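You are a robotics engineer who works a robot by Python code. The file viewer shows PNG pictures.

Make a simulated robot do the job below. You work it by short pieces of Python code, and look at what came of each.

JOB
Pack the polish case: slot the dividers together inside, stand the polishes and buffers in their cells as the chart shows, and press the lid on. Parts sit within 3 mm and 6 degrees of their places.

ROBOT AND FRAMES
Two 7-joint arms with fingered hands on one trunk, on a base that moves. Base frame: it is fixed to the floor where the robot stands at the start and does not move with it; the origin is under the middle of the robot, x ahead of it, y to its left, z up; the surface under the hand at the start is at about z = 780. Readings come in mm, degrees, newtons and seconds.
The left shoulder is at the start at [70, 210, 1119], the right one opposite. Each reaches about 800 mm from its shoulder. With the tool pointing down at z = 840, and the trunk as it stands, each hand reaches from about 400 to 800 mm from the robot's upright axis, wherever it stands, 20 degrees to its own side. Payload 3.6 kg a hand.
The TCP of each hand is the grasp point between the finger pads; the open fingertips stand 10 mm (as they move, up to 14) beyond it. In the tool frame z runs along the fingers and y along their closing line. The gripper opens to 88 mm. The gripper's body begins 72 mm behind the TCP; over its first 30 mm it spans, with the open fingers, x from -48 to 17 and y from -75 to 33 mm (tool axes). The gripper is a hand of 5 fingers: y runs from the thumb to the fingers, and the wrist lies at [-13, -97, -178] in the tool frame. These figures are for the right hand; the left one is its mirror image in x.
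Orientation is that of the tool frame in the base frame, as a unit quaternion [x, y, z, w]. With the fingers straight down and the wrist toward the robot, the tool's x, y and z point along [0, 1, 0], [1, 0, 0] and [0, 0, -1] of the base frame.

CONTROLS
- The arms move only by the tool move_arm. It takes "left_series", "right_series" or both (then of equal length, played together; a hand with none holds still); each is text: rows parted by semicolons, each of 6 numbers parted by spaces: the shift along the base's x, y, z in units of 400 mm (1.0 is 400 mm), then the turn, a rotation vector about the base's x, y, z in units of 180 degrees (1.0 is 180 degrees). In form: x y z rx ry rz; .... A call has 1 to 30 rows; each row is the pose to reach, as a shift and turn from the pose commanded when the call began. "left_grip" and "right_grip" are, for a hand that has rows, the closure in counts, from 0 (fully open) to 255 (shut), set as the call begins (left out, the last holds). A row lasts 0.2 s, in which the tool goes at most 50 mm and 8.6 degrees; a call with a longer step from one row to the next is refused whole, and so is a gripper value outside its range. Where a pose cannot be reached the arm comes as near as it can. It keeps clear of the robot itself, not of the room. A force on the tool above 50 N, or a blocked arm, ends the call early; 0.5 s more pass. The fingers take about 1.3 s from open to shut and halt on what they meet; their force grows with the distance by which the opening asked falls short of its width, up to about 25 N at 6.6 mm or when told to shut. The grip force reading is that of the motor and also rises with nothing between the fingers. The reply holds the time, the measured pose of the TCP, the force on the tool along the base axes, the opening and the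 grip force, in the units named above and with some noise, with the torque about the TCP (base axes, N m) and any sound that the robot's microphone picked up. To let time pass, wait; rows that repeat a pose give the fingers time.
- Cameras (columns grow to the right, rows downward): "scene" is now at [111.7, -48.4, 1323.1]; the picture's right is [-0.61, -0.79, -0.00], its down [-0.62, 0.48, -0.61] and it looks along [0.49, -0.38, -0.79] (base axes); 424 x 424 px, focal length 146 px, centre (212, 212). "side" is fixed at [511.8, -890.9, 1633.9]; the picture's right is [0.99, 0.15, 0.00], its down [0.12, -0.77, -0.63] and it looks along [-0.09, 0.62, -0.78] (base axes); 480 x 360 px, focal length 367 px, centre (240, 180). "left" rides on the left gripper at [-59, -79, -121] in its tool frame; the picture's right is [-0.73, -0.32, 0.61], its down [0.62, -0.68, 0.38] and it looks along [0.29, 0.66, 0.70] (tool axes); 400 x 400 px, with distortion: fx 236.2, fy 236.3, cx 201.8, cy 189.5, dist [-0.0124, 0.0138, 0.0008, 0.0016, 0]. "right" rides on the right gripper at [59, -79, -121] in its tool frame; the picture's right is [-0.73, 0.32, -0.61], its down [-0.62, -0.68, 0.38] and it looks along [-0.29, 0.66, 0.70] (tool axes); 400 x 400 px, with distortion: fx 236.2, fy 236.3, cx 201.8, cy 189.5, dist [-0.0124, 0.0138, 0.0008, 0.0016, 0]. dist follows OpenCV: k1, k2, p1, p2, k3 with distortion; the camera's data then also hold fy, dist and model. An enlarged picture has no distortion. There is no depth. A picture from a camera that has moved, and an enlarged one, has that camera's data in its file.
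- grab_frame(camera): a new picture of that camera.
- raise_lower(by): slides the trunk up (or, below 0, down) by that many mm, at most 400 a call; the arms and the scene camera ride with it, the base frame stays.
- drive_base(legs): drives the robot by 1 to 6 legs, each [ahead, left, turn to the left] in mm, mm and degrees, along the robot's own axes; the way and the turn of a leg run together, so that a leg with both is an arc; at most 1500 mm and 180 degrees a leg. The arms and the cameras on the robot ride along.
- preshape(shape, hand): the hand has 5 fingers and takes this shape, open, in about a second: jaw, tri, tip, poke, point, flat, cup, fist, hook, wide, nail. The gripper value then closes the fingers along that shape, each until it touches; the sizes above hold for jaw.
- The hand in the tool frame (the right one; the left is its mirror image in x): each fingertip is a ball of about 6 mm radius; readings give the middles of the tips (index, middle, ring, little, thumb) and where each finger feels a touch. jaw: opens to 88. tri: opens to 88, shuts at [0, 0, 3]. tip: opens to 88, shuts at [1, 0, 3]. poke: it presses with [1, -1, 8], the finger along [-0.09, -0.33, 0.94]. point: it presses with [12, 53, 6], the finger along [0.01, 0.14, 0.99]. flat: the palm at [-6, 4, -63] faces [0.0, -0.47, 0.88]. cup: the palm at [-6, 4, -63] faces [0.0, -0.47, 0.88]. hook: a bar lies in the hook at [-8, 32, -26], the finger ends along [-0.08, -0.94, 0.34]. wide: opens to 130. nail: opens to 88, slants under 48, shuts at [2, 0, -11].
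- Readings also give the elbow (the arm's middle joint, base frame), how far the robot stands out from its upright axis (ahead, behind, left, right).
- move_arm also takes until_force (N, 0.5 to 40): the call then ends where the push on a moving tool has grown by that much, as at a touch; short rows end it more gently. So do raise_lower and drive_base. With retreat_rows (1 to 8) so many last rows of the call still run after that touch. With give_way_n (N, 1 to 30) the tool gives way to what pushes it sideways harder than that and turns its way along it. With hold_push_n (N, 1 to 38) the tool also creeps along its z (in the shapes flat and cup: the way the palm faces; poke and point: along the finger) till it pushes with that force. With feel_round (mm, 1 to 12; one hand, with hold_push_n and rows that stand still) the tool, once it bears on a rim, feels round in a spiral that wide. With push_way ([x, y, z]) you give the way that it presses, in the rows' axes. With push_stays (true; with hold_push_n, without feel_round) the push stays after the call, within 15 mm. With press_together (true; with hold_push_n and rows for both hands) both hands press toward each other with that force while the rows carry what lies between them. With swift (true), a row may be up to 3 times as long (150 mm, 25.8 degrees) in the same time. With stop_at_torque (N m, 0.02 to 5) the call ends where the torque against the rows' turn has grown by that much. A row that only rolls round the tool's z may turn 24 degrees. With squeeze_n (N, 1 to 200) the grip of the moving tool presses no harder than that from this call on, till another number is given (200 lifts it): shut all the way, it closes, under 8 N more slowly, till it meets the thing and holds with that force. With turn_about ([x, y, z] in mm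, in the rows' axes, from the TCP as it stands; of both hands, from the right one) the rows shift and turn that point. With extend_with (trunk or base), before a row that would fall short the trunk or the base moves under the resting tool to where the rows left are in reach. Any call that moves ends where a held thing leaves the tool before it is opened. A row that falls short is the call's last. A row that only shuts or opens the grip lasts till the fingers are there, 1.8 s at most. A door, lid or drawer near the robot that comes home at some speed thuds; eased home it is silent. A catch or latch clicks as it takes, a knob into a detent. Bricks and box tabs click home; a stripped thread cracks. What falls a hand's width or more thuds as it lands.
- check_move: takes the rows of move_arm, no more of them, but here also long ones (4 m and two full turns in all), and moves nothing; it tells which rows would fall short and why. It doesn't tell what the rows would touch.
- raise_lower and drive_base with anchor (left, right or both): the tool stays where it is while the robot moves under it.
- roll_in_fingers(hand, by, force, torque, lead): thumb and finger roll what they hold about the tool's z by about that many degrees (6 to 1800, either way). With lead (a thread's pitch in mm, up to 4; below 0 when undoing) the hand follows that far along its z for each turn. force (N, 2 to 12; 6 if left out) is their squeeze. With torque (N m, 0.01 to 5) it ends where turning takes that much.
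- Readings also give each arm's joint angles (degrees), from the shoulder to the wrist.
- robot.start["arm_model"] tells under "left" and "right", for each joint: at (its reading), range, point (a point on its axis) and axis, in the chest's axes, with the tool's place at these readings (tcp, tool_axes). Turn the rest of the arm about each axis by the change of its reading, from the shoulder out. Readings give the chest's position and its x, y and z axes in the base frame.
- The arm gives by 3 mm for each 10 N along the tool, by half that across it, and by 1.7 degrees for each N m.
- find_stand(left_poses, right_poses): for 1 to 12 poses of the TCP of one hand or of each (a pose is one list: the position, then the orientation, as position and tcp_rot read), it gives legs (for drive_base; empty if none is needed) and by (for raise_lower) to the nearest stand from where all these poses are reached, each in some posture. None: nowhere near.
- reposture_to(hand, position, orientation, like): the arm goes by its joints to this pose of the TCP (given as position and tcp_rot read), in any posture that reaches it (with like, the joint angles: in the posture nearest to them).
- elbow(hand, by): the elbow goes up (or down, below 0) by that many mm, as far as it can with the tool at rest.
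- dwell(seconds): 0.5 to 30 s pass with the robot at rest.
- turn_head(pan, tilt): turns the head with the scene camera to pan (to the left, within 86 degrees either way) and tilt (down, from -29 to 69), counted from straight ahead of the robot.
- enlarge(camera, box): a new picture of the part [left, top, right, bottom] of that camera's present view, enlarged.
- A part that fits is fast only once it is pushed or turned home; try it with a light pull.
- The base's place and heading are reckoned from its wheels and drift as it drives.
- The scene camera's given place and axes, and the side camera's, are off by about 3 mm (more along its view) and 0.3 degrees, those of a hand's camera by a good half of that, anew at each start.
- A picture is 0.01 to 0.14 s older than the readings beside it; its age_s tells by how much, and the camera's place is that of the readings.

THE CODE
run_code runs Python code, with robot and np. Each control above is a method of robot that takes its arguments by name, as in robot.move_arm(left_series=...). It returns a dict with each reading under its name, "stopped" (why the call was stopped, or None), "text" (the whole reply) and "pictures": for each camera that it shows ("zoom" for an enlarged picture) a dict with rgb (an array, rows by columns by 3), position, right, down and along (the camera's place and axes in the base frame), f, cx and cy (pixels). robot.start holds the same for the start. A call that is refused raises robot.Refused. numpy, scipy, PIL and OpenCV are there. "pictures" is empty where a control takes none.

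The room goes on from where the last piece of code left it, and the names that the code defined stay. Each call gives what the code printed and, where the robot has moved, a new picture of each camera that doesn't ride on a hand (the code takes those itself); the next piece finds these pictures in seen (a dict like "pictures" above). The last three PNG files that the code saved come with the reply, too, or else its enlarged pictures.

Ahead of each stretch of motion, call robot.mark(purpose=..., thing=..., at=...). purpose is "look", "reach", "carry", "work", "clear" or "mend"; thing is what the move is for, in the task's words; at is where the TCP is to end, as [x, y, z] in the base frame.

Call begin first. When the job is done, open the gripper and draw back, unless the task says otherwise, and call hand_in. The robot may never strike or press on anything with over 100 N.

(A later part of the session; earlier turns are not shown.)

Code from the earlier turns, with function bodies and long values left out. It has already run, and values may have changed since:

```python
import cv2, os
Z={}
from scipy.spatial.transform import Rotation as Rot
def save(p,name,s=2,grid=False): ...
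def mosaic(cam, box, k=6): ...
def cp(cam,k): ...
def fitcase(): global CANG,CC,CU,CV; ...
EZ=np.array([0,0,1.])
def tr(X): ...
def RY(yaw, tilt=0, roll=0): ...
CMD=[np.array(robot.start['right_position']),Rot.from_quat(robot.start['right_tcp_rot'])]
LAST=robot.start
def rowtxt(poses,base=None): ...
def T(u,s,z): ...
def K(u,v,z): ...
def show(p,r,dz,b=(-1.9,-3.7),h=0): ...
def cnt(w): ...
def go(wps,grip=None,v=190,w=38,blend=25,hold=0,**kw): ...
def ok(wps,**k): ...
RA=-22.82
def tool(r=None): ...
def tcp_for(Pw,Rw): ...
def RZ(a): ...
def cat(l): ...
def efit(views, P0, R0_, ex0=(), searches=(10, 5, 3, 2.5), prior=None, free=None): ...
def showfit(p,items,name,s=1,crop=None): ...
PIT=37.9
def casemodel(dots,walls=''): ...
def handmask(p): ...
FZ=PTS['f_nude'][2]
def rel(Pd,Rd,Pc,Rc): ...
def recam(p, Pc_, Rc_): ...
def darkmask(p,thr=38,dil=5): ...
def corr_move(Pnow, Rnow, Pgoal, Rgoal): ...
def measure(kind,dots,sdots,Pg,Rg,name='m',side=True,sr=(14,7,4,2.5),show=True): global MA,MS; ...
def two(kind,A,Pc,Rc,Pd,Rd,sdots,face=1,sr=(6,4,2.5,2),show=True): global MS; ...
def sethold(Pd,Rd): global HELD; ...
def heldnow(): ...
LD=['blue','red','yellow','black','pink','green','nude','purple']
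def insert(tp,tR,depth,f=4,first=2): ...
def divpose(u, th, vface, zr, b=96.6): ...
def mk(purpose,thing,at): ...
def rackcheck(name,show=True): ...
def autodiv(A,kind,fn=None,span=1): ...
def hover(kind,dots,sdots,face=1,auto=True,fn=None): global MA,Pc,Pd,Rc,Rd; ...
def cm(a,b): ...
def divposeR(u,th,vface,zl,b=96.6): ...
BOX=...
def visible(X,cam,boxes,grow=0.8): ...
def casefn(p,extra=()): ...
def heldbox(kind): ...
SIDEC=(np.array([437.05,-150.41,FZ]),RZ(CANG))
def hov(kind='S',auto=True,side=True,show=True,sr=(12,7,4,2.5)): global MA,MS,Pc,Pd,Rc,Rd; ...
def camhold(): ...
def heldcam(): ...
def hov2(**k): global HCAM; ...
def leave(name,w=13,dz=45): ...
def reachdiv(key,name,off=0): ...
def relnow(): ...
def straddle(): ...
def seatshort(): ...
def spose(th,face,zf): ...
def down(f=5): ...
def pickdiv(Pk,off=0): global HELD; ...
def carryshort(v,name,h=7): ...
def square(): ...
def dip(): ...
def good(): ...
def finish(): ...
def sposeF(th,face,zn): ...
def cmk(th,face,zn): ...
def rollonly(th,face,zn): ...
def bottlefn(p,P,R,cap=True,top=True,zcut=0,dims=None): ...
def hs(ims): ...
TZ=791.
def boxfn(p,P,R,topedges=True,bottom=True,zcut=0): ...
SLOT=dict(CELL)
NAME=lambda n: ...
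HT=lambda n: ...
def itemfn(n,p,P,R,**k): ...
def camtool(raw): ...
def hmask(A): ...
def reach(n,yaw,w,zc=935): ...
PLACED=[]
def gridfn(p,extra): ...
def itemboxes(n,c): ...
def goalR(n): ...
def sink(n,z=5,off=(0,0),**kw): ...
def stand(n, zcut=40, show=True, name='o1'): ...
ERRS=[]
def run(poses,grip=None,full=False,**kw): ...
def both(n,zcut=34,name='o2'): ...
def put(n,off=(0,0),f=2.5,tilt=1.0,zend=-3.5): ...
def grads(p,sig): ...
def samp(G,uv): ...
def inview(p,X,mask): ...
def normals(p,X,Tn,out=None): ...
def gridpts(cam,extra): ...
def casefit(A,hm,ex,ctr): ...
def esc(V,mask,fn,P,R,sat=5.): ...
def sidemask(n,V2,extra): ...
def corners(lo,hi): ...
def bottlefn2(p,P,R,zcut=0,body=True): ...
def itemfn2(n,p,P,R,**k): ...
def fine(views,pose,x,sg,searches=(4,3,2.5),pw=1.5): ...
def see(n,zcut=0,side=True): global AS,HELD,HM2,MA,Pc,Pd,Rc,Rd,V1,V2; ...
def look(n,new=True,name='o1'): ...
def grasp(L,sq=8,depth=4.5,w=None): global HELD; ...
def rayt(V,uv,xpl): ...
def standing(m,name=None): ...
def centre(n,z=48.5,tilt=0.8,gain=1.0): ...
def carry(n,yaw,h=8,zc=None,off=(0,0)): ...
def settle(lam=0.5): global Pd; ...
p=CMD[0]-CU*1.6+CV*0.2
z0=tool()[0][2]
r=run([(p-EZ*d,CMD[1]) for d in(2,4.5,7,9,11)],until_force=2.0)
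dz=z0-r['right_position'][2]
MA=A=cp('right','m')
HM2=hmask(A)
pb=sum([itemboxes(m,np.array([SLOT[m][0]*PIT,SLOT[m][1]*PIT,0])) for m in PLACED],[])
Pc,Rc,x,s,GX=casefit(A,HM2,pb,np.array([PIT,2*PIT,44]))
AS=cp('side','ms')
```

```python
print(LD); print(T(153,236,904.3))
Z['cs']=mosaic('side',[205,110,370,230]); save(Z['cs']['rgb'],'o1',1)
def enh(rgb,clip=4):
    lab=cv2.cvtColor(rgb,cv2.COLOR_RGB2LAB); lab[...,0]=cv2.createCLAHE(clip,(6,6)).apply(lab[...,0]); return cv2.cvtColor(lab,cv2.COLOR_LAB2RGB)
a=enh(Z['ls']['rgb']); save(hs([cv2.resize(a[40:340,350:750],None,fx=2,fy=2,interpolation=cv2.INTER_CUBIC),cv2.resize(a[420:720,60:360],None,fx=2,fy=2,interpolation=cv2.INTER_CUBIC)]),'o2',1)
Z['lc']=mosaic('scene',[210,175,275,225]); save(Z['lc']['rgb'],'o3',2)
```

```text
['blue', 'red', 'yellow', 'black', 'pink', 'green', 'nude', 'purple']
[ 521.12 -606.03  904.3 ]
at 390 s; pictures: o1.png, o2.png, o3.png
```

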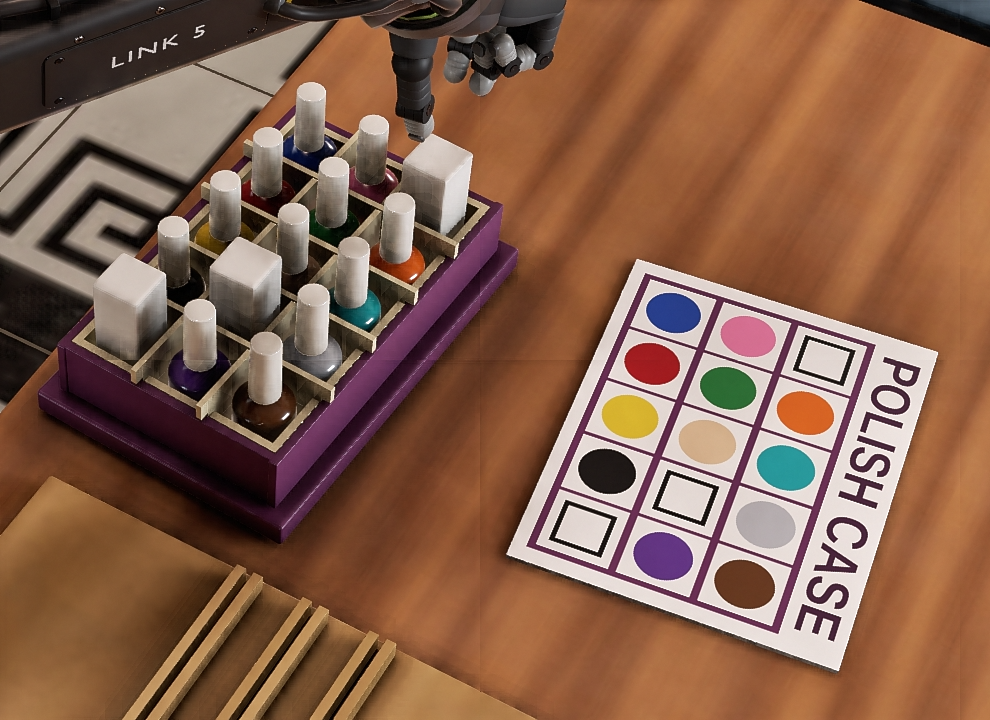

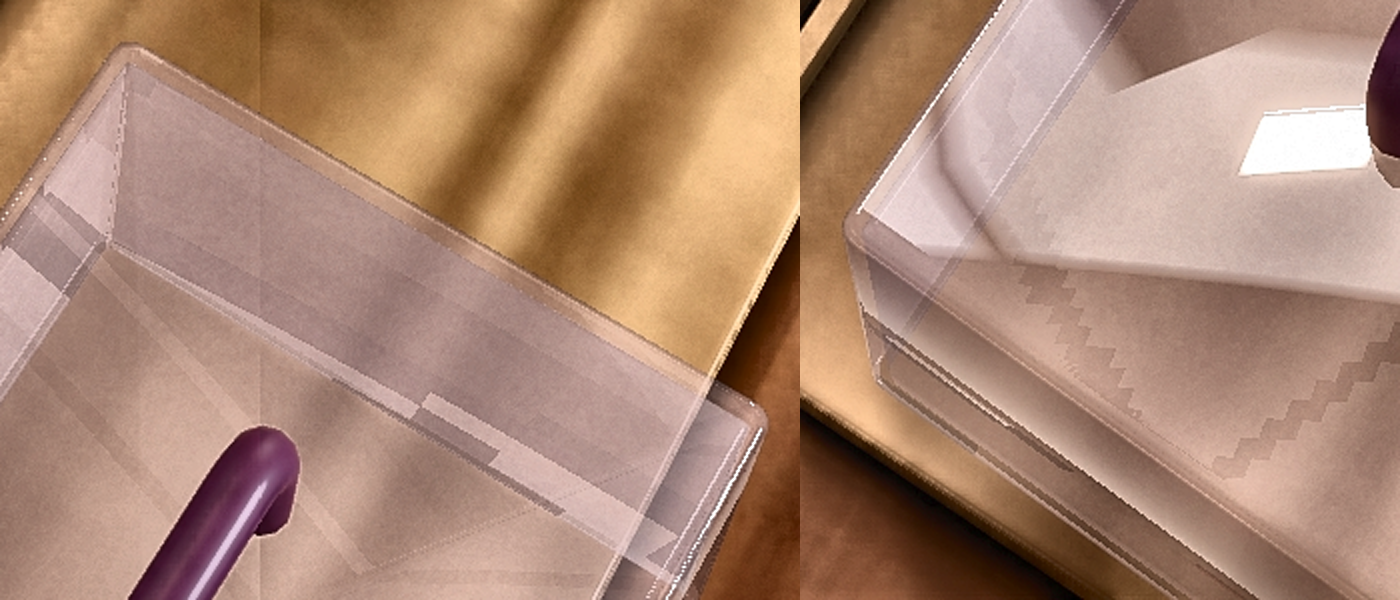

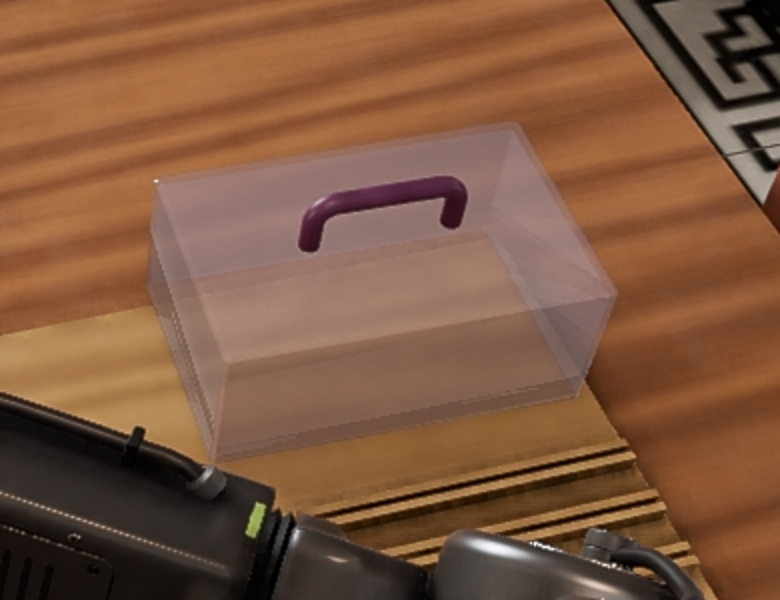

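```python
LM=dict(a=68.,b=107.,H=85.,Hh=113.3,L=40.,r=5.7,Rb=12.)
def handle_line(m):
    L,Rb,Hh,H=m['L'],m['Rb'],m['Hh'],m['H']; C,Tn=[],[]
    y=np.linspace(-1,1,40)*(L-Rb); C.append(np.c_[0*y,y,0*y+Hh]); Tn.append(np.tile([0,1.,0],(40,1)))
    for sg in(1,-1):
        t=np.linspace(0.1,1.5,12); C.append(np.c_[0*t,sg*(L-Rb+Rb*np.sin(t)),Hh-Rb+Rb*np.cos(t)]); Tn.append(np.c_[0*t,sg*np.cos(t),-np.sin(t)])
        z=np.linspace(H+3,Hh-Rb,9); C.append(np.c_[0*z,0*z+sg*L,z]); Tn.append(np.tile([0,0,1.],(9,1)))
    return np.vstack(C),np.vstack(Tn)
def handle_pts(cam,m):
    C,Tn=handle_line(m); d=C-cam; d/=np.linalg.norm(d,axis=1,keepdims=True); o=np.cross(Tn,d); o/=np.linalg.norm(o,axis=1,keepdims=True)
    return np.vstack([C+o*m['r'],C-o*m['r']]),np.vstack([Tn,Tn])
def handle_vis(cam,m):
    X,Tn=handle_pts(cam,m); C,_=handle_line(m); Ch=np.vstack([C,C]); d=X-cam; d/=np.linalg.norm(d,axis=1,keepdims=True)
    W=C[None]-cam; dist=np.linalg.norm(np.cross(d[:,None],W),axis=2); return (dist.min(1)>m['r']-0.25)&(np.abs((d*Tn).sum(1))<0.85)
def box_pts(cam,m,allb=False,rr=2.0,N=40):
    a,b,H=m['a'],m['b'],m['H']; h=(a,b); l=[]; fv={(ax,sg):cam[ax]*sg>LM['ab'[ax]] for ax in(0,1) for sg in(1,-1)}
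    def line(p,q,n): t=np.linspace(0,1,n)[:,None]; d=np.array(q,float)-p; return np.array(p,float)+t*d,np.tile(d/np.linalg.norm(d),(n,1))
    for (ax,sg),f in fv.items():
        p=np.zeros(3);q=np.zeros(3); p[1-ax]=-h[1-ax]+6;q[1-ax]=h[1-ax]-6; n=np.zeros(3); n[ax]=sg
        if not f:
            e=np.array([h[ax]-cam[ax]*sg,H-cam[2]]); e/=np.linalg.norm(e); nn=np.array([-e[1],e[0]]); c=np.array([h[ax]-rr,H-rr])+rr*nn
            l.append(line(p+n*c[0]+EZ*c[1],q+n*c[0]+EZ*c[1],N))
        if f or allb: l.append(line(p+n*h[ax],q+n*h[ax],N))
    for sx in(1,-1):
        for sy in(1,-1):
            if fv[(0,sx)]!=fv[(1,sy)]:
                c=np.array([sx*(a-rr),sy*(b-rr)]); e=c-cam[:2]; e/=np.linalg.norm(e); nn=np.array([-e[1],e[0]]); nn*=np.sign(nn@[sx,sy]); c=c+rr*nn; l.append(line(np.r_[c,4],np.r_[c,H-5],N//2))
    return cat(l)
AL=cp('side','ls'); AC=cp('scene','lc'); keys=['a','b','H','Hh','L','r','Rb']
P0=T(153,236,TZ); R0_=RZ(RA-2.5)
def mkfn(V,P,R,part):
    cam=R.inv().apply(V['position']-P); k=handle_vis(cam,LM)
    def fn(e):
        m=dict(LM,**dict(zip(keys,e))) if len(e) else LM
        if part=='h': X,Tn=handle_pts(cam,m); return X[k],Tn[k]
        return box_pts(cam,m)
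    return fn
P,R,x,st=efit([(AL,mkfn(AL,P0,R0_,'h'),None,1),(AC,mkfn(AC,P0,R0_,'h'),None,1)],P0,R0_,searches=(14,8,5,3),free=[0,1,2,5]); print(tr(P),P,x,st)
save(hs([showfit(AL,[P+R.apply(mkfn(AL,P,R,k)(())[0]) for k in'hb'],None,1),showfit(AC,[P+R.apply(mkfn(AC,P,R,k)(())[0]) for k in'hb'],None,2)]),'o1',1)
PL,RL=P,R
```

```text
[152.98 237.1  791.6 ] [ 520.68 -607.03  791.6 ] [-0.44 -1.01  0.6   0.    0.    0.35] (261, 0.22, 0.98)
at 390 s; pictures: o1.png
```

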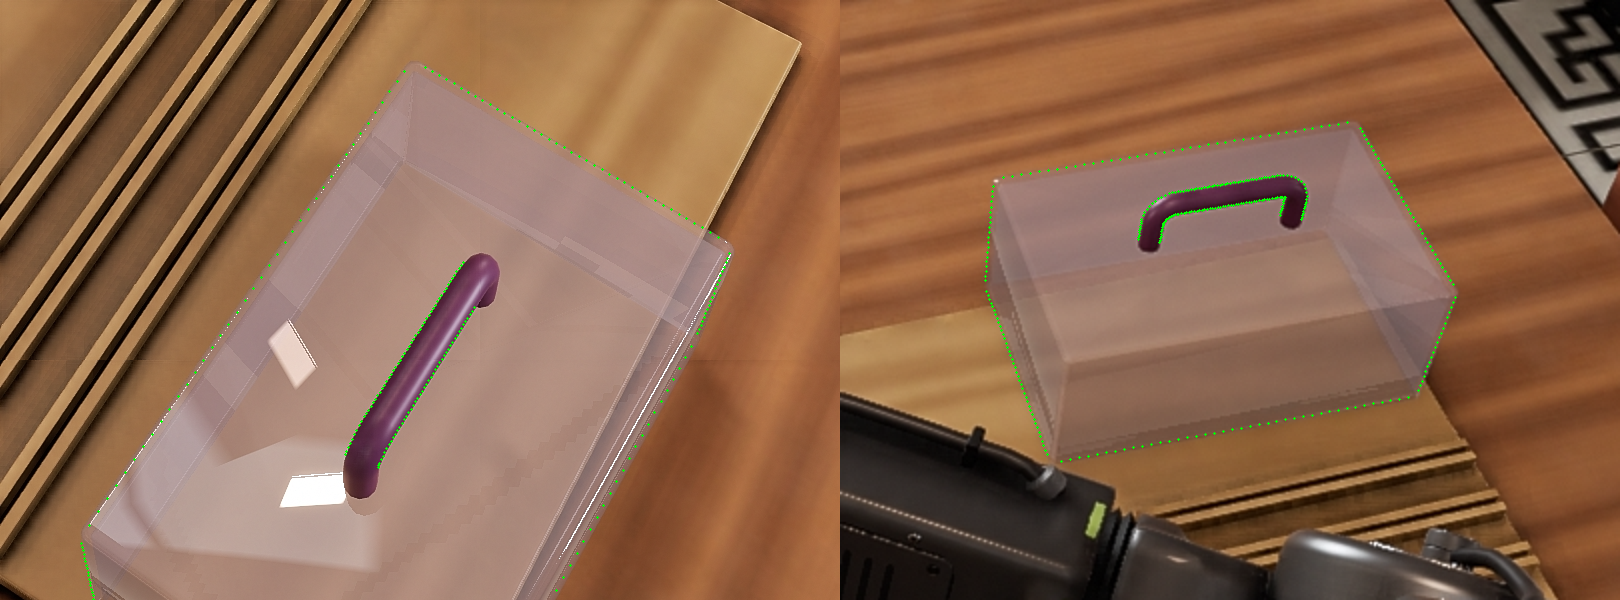

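```python
vs=[(V,mkfn(V,PL,RL,k),None,1) for V in(AL,AC) for k in'hb']
P,R,x,st=efit(vs,PL,RL,ex0=[LM[k] for k in keys],searches=(5,3,2.5),free=[0,1,2,5,6,7,8,9,10,11,12]); print(P,R.as_euler('ZYX',degrees=True)[0],dict(zip(keys,x[6:].round(2))),st)
LM1=dict(zip(keys,x[6:])); PL1,RL1=P,R
LY=R.as_euler('ZYX',degrees=True)[0]; HP=P+EZ*LM1['Hh']; print(HP, RY(LY,-15).apply([0,0,1]), LAST['chest position'], LAST['trunk travel left (down, up)'])
for dz in(219,250,280):
    for tl in(-10,-15,-20,-25):
        print(dz,tl,'| pick',show(HP,RY(LY,tl),dz),'| over',show(K(0,0,996),RY(CANG,tl),dz),'| down',show(K(0,0,909),RY(CANG,tl),dz))
```

```text
[ 520.81 -606.78  791.64] -25.10624885761885 {'a': np.float64(69.02), 'b': np.float64(106.78), 'H': np.float64(86.31), 'Hh': np.float64(113.31), 'L': np.float64(39.86), 'r': np.float64(5.8), 'Rb': np.float64(12.28)} (616, 0.15, 0.95)
[ 520.81 -606.78  904.95] [ 0.23 -0.11 -0.97] [4.1, -0.0, 1338.4] [-874.0, 66.0]
219 -10 | pick m 51 [ 15  49  -7  55  46 -30   6] [ 153 -435 1147] | over m -2 [ -7  -7 -18 125 -37 -81  34] [  61 -163 1033] | down m  8 [ -8   5 -24 112 -35 -73  53] [  56 -221 1031]
219 -15 | pick m 55 [ 11  47  -4  57  43 -25   8] [ 140 -432 1139] | over m  2 [ -8  -1 -23 125 -40 -79  41] [  55 -190 1031] | down m 14 [-11   3 -23 111 -42 -67  55] [  41 -211 1032]
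219 -20 | pick m 57 [  8  44   3  59  40 -20   5] [ 132 -420 1124] | over m  8 [-11  -2 -23 125 -46 -73  43] [  39 -186 1032] | down m 17 [-13   1 -23 110 -50 -62  58] [  28 -202 1033]
219 -25 | pick m 57 [  6  47  -4  59  29 -11  22] [ 123 -429 1130] | over m  9 [-11   4 -28 124 -50 -72  51] [  38 -213 1032] | down m 19 [-13   5 -28 109 -56 -62  67] [  30 -223 1033]
250 -10 | pick m 44 [ 18  45  -8  46  50 -25  -2] [ 169 -421 1170] | over m  2 [ -8  -1 -21 121 -36 -79  42] [  58 -193 1062] | down m 15 [ -9   3 -22 106 -38 -66  54] [  49 -211 1062]
250 -15 | pick m 46 [ 15  47 -12  48  49 -17   4] [ 156 -427 1171] | over m  8 [-11  -2 -21 121 -42 -73  43] [  42 -185 1063] | down m 19 [-12   2 -22 106 -45 -62  58] [  38 -206 1063]
250 -20 | pick m 48 [ 16  52 -28  50  22  -7  46] [ 151 -442 1186] | over m  9 [-11   4 -26 120 -46 -72  52] [  42 -216 1062] | down m 20 [-11   5 -27 104 -51 -61  67] [  38 -222 1063]
250 -25 | pick m 48 [ 11  46 -12  50  26  -4  28] [ 141 -423 1161] | over m 15 [-14   2 -26 119 -53 -66  55] [  26 -205 1064] | down m 24 [-13   4 -26 102 -59 -57  72] [  28 -215 1064]
280 -10 | pick m 31 [ 34  51 -60  33  90  -8  -4] [ 203 -431 1234] | over m  8 [-10  -2 -19 117 -37 -73  44] [  48 -188 1092] | down m 19 [ -9   2 -22 100 -39 -62  58] [  50 -209 1092]
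280 -15 | pick m 35 [ 24  48 -32  37  71  -8  -6] [ 183 -423 1209] | over m  8 [ -9   4 -25 116 -41 -73  53] [  48 -219 1092] | down m 20 [ -9   5 -26  99 -45 -61  66] [  48 -223 1092]
280 -20 | pick m 36 [ 24  50 -44  38  97   2 -21] [ 179 -429 1214] | over m 15 [-12   2 -24 115 -48 -66  55] [  32 -208 1093] | down m 24 [-11   4 -26  98 -54 -57  72] [  39 -218 1093]
280 -25 | pick m 35 [ 24  50 -49  37  84  11  -4] [ 177 -427 1211] | over m 15 [-15   0 -24 114 -56 -60  59] [  18 -197 1096] | down m 23 [-11   7 -30  96 -60 -58  80] [  41 -229 1093]
at 390 s; pictures: none, as the robot has not moved
```

```python
def emul(dz,tl,zc=998):
    d=EZ*-dz; R1=RY(LY,tl); R2=RY(CANG,tl)
    W=[(CMD[0]+EZ*max(0,45-dz),CMD[1]),(np.r_[HP[:2],950]+d,R1),(HP+d,R1),(np.r_[HP[:2],zc]+d,R1),(K(0,0,zc)+d,R2),(K(0,0,909)+d,R2)]; N=[1,8,2,3,10,5]; ps=[]; a=tuple(CMD)
    for b,n in zip(W,N):
        rv=(b[1]*a[1].inv()).as_rotvec()
        ps+=[(a[0]+(b[0]-a[0])*t,Rot.from_rotvec(rv*t)*a[1]) for t in np.arange(1,n+1)/n]; a=b
    return robot.check_move(right_series=rowtxt(ps))['text']
for dz in(0,30,55):
    for tl in(-12,-16,-20,-25): print(dz,tl,emul(dz,tl).split('\n')[0][:330])
```

```text
0 -12 every row is in reach
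0 -16 every row is in reach
0 -20 every row is in reach
0 -25 every row is in reach
30 -12 every row is in reach
30 -16 every row is in reach
30 -20 every row is in reach
30 -25 every row is in reach
55 -12 every row is in reach
55 -16 every row is in reach
55 -20 every row is in reach
55 -25 every row is in reach
at 390 s; pictures: scene, side
```

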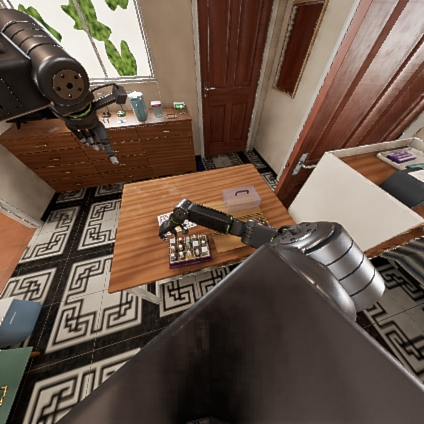

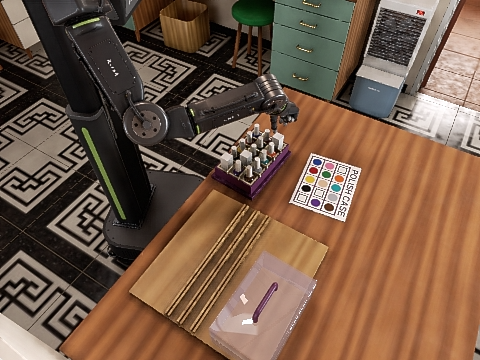

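```python
TL=-15
mk('clear','buffer',CMD[0]+EZ*40)
z0=LAST['chest position'][2]; p0=tool()[0]; r=robot.raise_lower(by=40); LAST=r
dzz=r['chest position'][2]-z0; print(r['right_position'],dzz,r['stopped']); CMD[0]=CMD[0]+EZ*40
R1=RY(LY,TL); ax=R1.apply([0,0,1]); mk('reach','lid',HP)
wp=[(np.r_[(HP-ax*45)[:2],952],R1),(HP-ax*32,R1)]
if ok(wp,v=180,w=40,blend=15):
    r=go(wp,grip=cnt(34),v=180,w=40,blend=15,hold=1); print(LAST['right_elbow'])
    Z['m']=mosaic('right',[0,0,400,400],k=3); A=cp('right','m')
    LM.update(LM1); showfit(A,[PL1+RL1.apply(mkfn(A,PL1,RL1,k)(())[0]) for k in'hb'],'o1',1)
```

```text
[504.2, -94.9, 948.7] 40.399999999999864 None
18 every row is in reach
t 395.7 stop None pos [514.0, -604.5, 933.5] err [ 0.69 -1.23 -2.36] [ 0.16 -0.26  0.34] F [-0.3, -0.2, 0.2] M [0.0, -0.02, 0.01] w 32.3 g 0.0 q [  9  42   6  59  42 -27  -1]
    right joints allow a turn about the tool's z of: [100.0, 0.0]
[130.0, -420.8, 1160.8]
at 396 s; pictures: scene, side, o1.png
```

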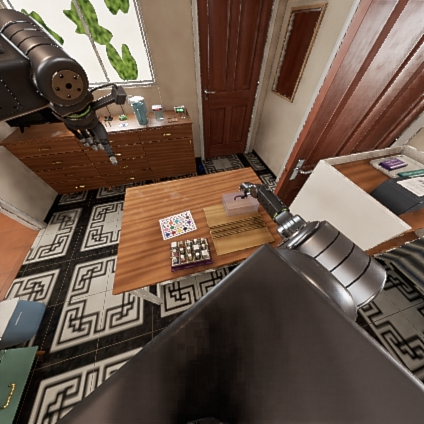

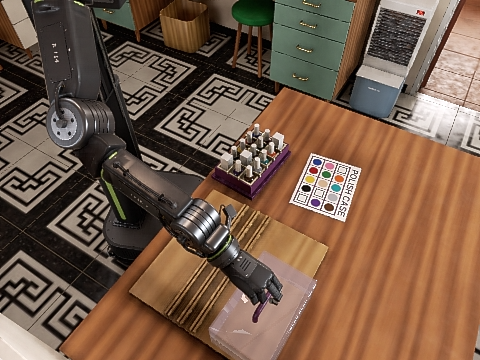

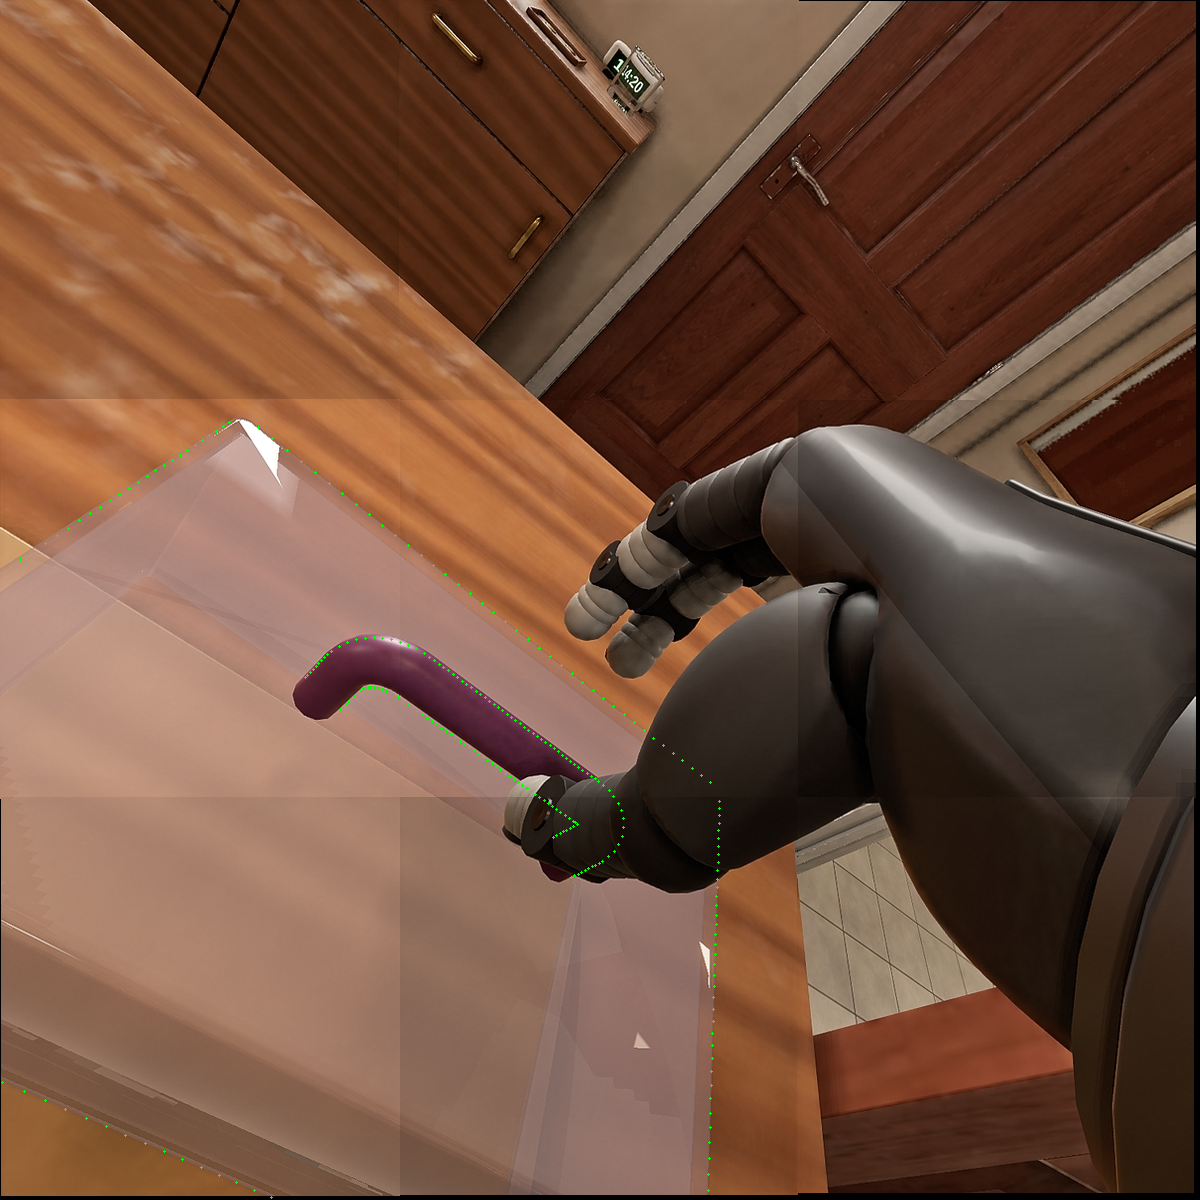

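```python
hm=hmask(A); vs=[(A,mkfn(A,PL1,RL1,k),hm,1) for k in'hb']
P,R,x,st=efit(vs,PL1,RL1,searches=(8,5,3,2.5),free=[0,1,2,3,4,5]); print('hand',x,st)
P,R,x,st=efit(vs,P,R,ex0=[LM[k] for k in keys],searches=(3,2.5),free=[0,1,2,5,6,7,8,11]); print(x,st)
PH,RH,x,st=efit(vs,PL1,RL1,searches=(8,5,3,2.5),free=[0,1,2,5]); print('hand upright',x,st)
Pt,Rm=camtool(Z['m']); print('bar in tool',Rm.T@(PH+RH.apply([0,0,LM['Hh']])-Pt),'yaw of tool',np.degrees(np.arctan2(Rm[1,1],Rm[0,1])),'lid',RH.as_euler('ZYX',degrees=True)[0])
Z['ms']=mosaic('side',[210,110,300,205]); AS=cp('side','ms'); V2=recam(AS,SIDEC[0]+[0.14,0.45,0],SIDEC[1]); allp=[]
for m in PLACED:
    i,j=SLOT[m]; cell=np.array([i*PIT,j*PIT,-0.4]); pb=sum([itemboxes(k,np.array([SLOT[k][0]*PIT,SLOT[k][1]*PIT,0])) for k in PLACED if k!=m],[])
    X,Tn=itemfn2(m,V2,cell,RZ(0),zcut=34)(()); k=visible(cell+X,V2['position'],pb+BOX,grow=0.5); fn=(lambda XT:(lambda e:XT))((X[k],Tn[k])); mask=np.zeros(AS['rgb'].shape[:2],bool)
    f=esc(V2,mask,fn,cell,RZ(0),sat=14)[0]; sg=np.array([3,3,.01,.01,.01,4 if m[0]=='B' else .01]); pose=lambda x:(cell+x[:3],Rot.from_rotvec(np.radians(x[3:])))
    C=[np.array([p,q,0,0,0,0.]) for p in np.arange(-4,4.1,.5) for q in np.arange(-4,4.1,.5)]; x=C[int(np.argmax([f(*pose(x),1.5) for x in C]))]
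    x,st=fine([(V2,fn,mask)],pose,x,sg,searches=(3,2.5)); print(m,x[:2].round(1),round(np.hypot(*x[:2]),1),'yaw',round(x[5],1),st); P,R=pose(x); allp.append(P+R.apply(X[k]))
showfit(V2,allp,'o1',2)
```

```text
hand [0.2  0.67 0.44 0.21 0.27 0.06] (201, 0.18, 0.96)
[  0.03  -0.07  -0.06   0.     0.    -0.06  69.04 106.92  86.21 113.31  39.86   5.84  12.28] (201, 0.1, 0.97)
hand upright [0.71 0.32 0.47 0.   0.   0.01] (190, 0.23, 0.81)
bar in tool [ 0.72 -1.02 31.41] yaw of tool -24.835496209679928 lid -25.094589523060524
B1 [-0.2 -1.7] 1.8 yaw 1.7 ((107,), 0.24, 0.93)
purple [ 1.4 -0.3] 1.5 yaw -0.0 ((114,), 0.28, 0.99)
brown [0.2 0.8] 0.9 yaw 0.0 ((114,), 0.19, 0.97)
black [-2.  -1.7] 2.7 yaw -0.0 ((98,), 0.25, 0.98)
B3 [0.3 0.8] 0.9 yaw 2.4 ((93,), 0.14, 1.0)
grey [1.2 0.4] 1.3 yaw -0.0 ((116,), 0.25, 0.99)
yellow [0.4 0.4] 0.5 yaw -0.0 ((103,), 0.15, 0.94)
nude [2.2 1.1] 2.5 yaw 0.0 ((93,), 0.19, 0.84)
teal [ 0.2 -0.9] 0.9 yaw 0.0 ((113,), 0.19, 0.88)
red [ 0.3 -0.6] 0.6 yaw 0.0 ((115,), 0.16, 0.96)
green [0.7 0.7] 1.0 yaw 0.0 ((116,), 0.25, 0.97)
orange [ 2.2 -1.3] 2.6 yaw -0.0 ((109,), 0.16, 0.98)
blue [-0.5  1.4] 1.5 yaw -0.0 ((114,), 0.19, 0.95)
pink [ 0.4 -0.4] 0.6 yaw -0.0 ((106,), 0.35, 0.86)
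B2 [-0.3  0.1] 0.3 yaw -0.8 ((91,), 0.1, 0.99)
at 396 s; pictures: o1.png
```

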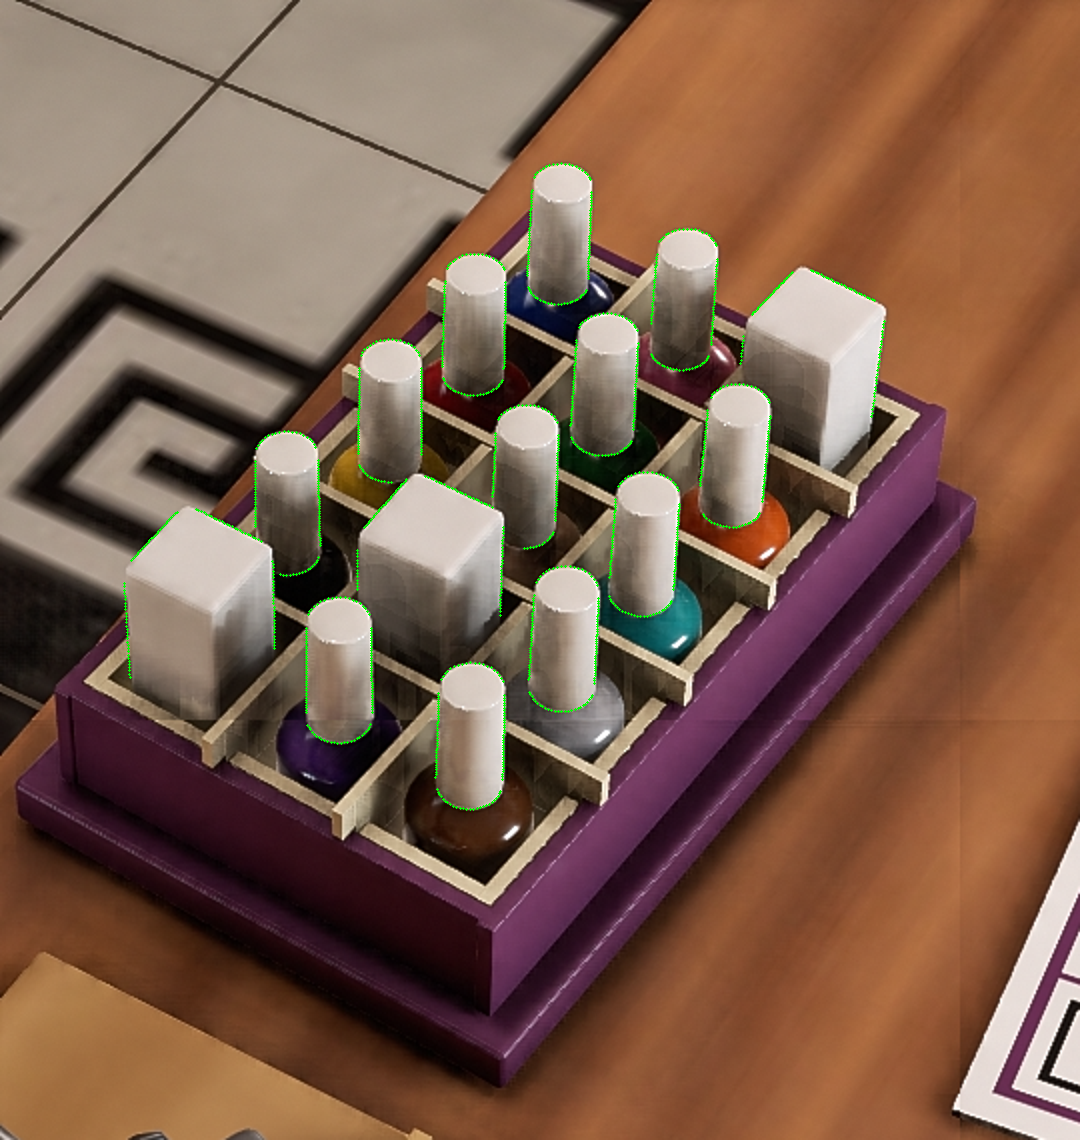

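```python
p=CMD[0]+Rm@np.array([0.6,-0.6,30.6])
go([(p,CMD[1])],v=70)
r=run([tuple(CMD)]*2,grip=255,squeeze_n=12); print(r['right_fingertips'])
def lidhand(P0,R0_,sr=(10,6,4,2.5),name='o1'):
    Z['m']=mosaic('right',[0,0,400,400],k=3); A=cp('right','m'); hm=hmask(A); Pt,Rm=camtool(Z['m'])
    g=np.array([0,0,LM['Hh']]); sh=lambda f:(lambda e:(f(e)[0]-g,f(e)[1])); vs=[(A,sh(mkfn(A,P0,R0_,k)),hm,1) for k in'hb']
    G,R,x,st=efit(vs[:1],P0+R0_.apply(g),R0_,searches=sr,free=[0,1,2,5],prior=[3,3,3,1,1,2]); G,R,x,st=efit(vs,G,R,searches=sr,prior=[3,3,3,3,3,2]); P=G-R.apply(g)
    print('lid',P,R.as_euler('ZYX',degrees=True),st,'bar in tool',Rm.T@(G-Pt))
    if name: showfit(A,[G+R.apply(v[1](())[0]) for v in vs],name,1)
    return P,R,(Rm.T@(P-Pt),Rot.from_matrix(Rm).inv()*R)
PH,RH,HELD=lidhand(PH,RH)
```

```text
t 397.4 stop None pos [519.0, -606.7, 904.0] err [-1.37 -0.98 -2.17] [ 0.16 -0.26  0.34] F [-0.9, 0.0, -1.0] M [0.02, 0.0, 0.01] w 32.3 g 0.0 q [ 14  41   1  48  50 -20 -10]
    right joints allow a turn about the tool's z of: [0.0, 0.0]
t 399.6 stop None pos [518.8, -606.8, 903.5] err [-1.57 -1.08 -2.67] [ 0.19 -0.11  0.33] F [-0.8, -0.1, 0.0] M [-0.03, 0.03, -0.03] w 6.4 g 12.4 q [ 14  41   1  48  50 -20 -10]
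    right_mean force: [0.37, -0.26, 0.34]
    right_touch: [[8.0, 5.6, 2.4], [-6.4, 5.9, 1.7], -, -, [-0.1, -6.1, 2.3]]
    right joints allow a turn about the tool's z of: [0.0, 0.0]
[[7.3, 9.1, 2.6], [-7.0, 10.1, 2.7], [-20.7, -5.9, -51.6], [-29.5, -7.0, -56.3], [0.2, -8.6, 2.1]]
lid [ 519.7  -606.06  791.25] [-25.22   0.35   0.02] (159, 0.27, 0.89) bar in tool [0.67 1.33 0.12]
at 400 s; pictures: scene, side, o1.png
```

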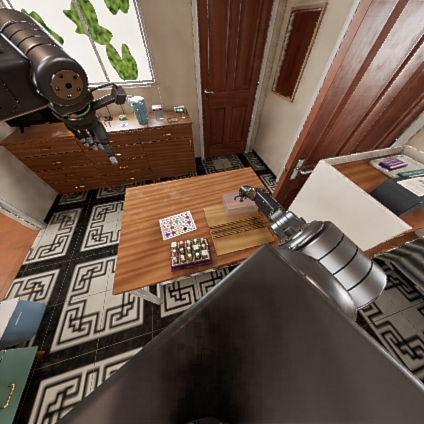

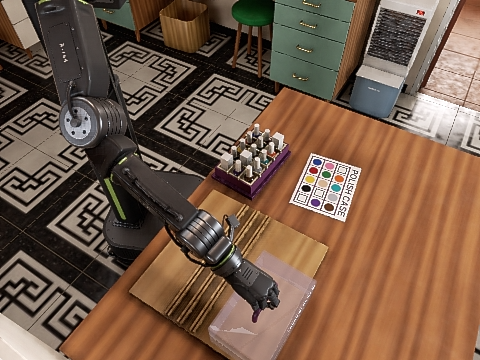

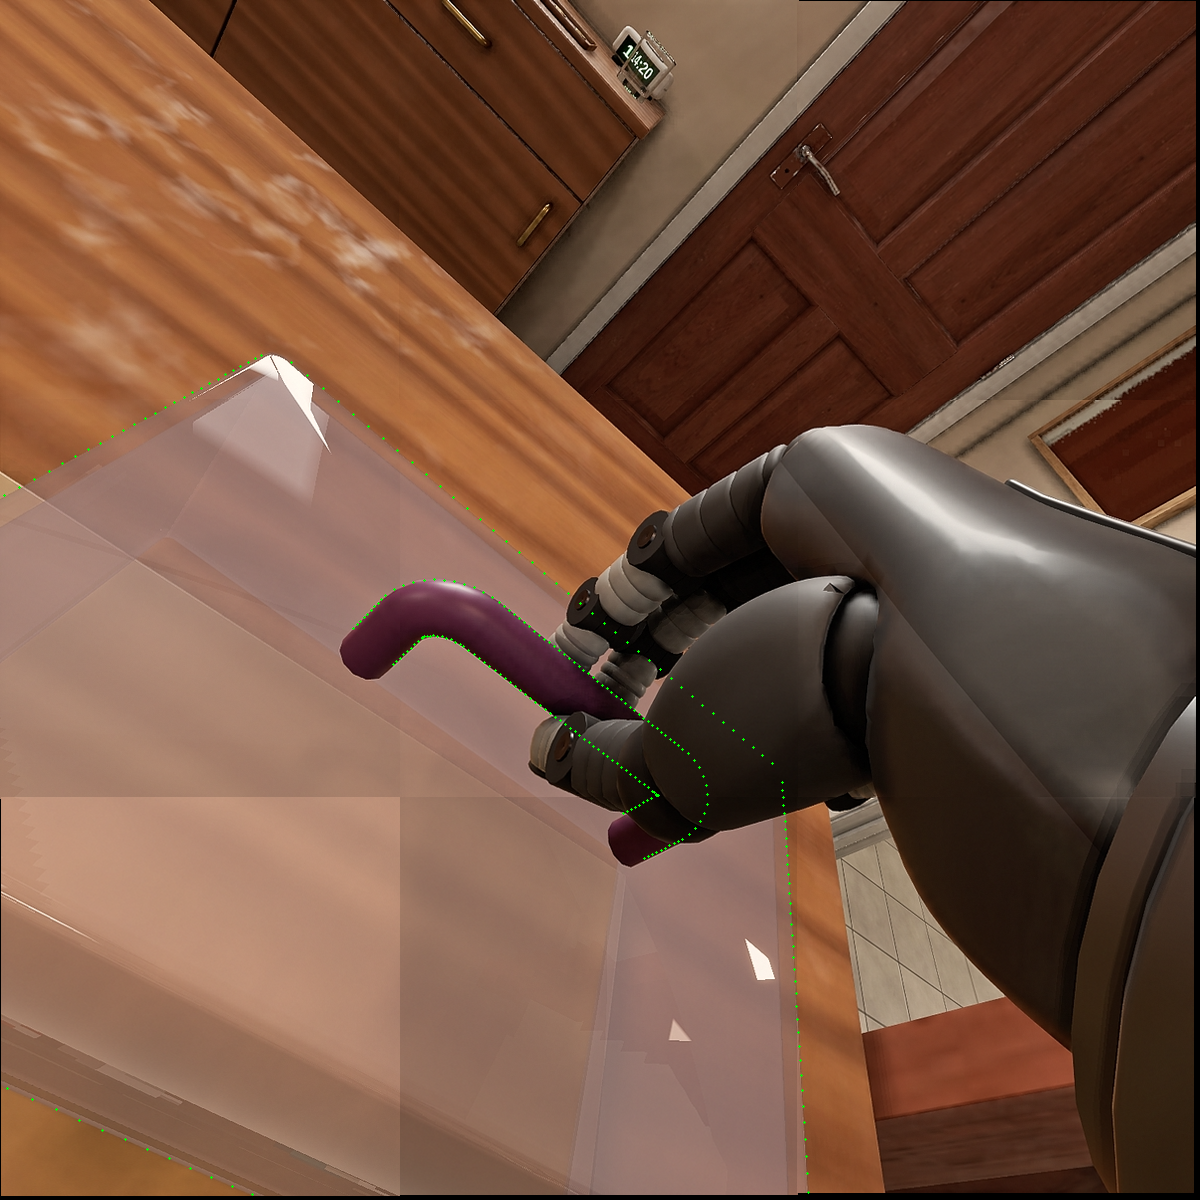

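```python
tp,tR=tcp_for(K(0,0,FZ+75.5+12)+[0.6,1.2,0],RZ(CANG)); tp=tp-0.6*np.mean(ERRS[-3:-1],0); print(tp, tR.apply([0,0,1]))
mk('carry','lid',K(0,0,909.5)); zc=1010
wp=[(np.r_[CMD[0][:2],zc-35],CMD[1]),(np.r_[CMD[0][:2]*0.55+tp[:2]*0.45,zc],tR),(np.r_[tp[:2],zc],tR),(tp,tR)]
if ok(wp,v=150,w=30,blend=[35,40,8]):
    r=go(wp,v=150,w=30,blend=[35,40,8],hold=2); print(r['right_elbow'],r['chest position'])
    Pt,Rm=tool(); PH,RH,HELD=lidhand(Pt+Rm@HELD[0],Rot.from_matrix(Rm)*HELD[1])
    Z['ms']=mosaic('side',[200,90,310,205]); save(Z['ms']['rgb'],'o2',1)
    Z['mc']=mosaic('scene',[155,205,235,280]); save(Z['mc']['rgb'],'o3',2)
```

```text
[ 436.32 -148.38  999.24] [ 0.24 -0.11 -0.96]
21 every row is in reach
t 405.1 stop None pos [437.0, -149.4, 997.8] err [ 0.68 -1.02 -1.44] [ 0.15 -0.31 -0.  ] F [0.1, -0.6, -2.4] M [0.04, 0.01, 0.01] w 6.3 g 11.8 q [-11   1 -23 121 -41 -73  47]
    right_mean force: [-0.17, -0.01, -2.47]
    right_touch: [[8.1, 6.3, 4.1], [-6.8, 6.3, 3.1], -, -, [0.1, -6.2, 2.0]]
    right joints allow a turn about the tool's z of: [10.0, -310.0]
[36.4, -205.0, 1070.1] [3.5, -1.3, 1378.6]
lid [ 437.06 -149.53  884.61] [-26.63   0.5   -0.28] (156, 0.29, 0.85) bar in tool [0.96 0.95 0.6 ]
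at 405 s; pictures: scene, side, o1.png, o2.png, o3.png
```

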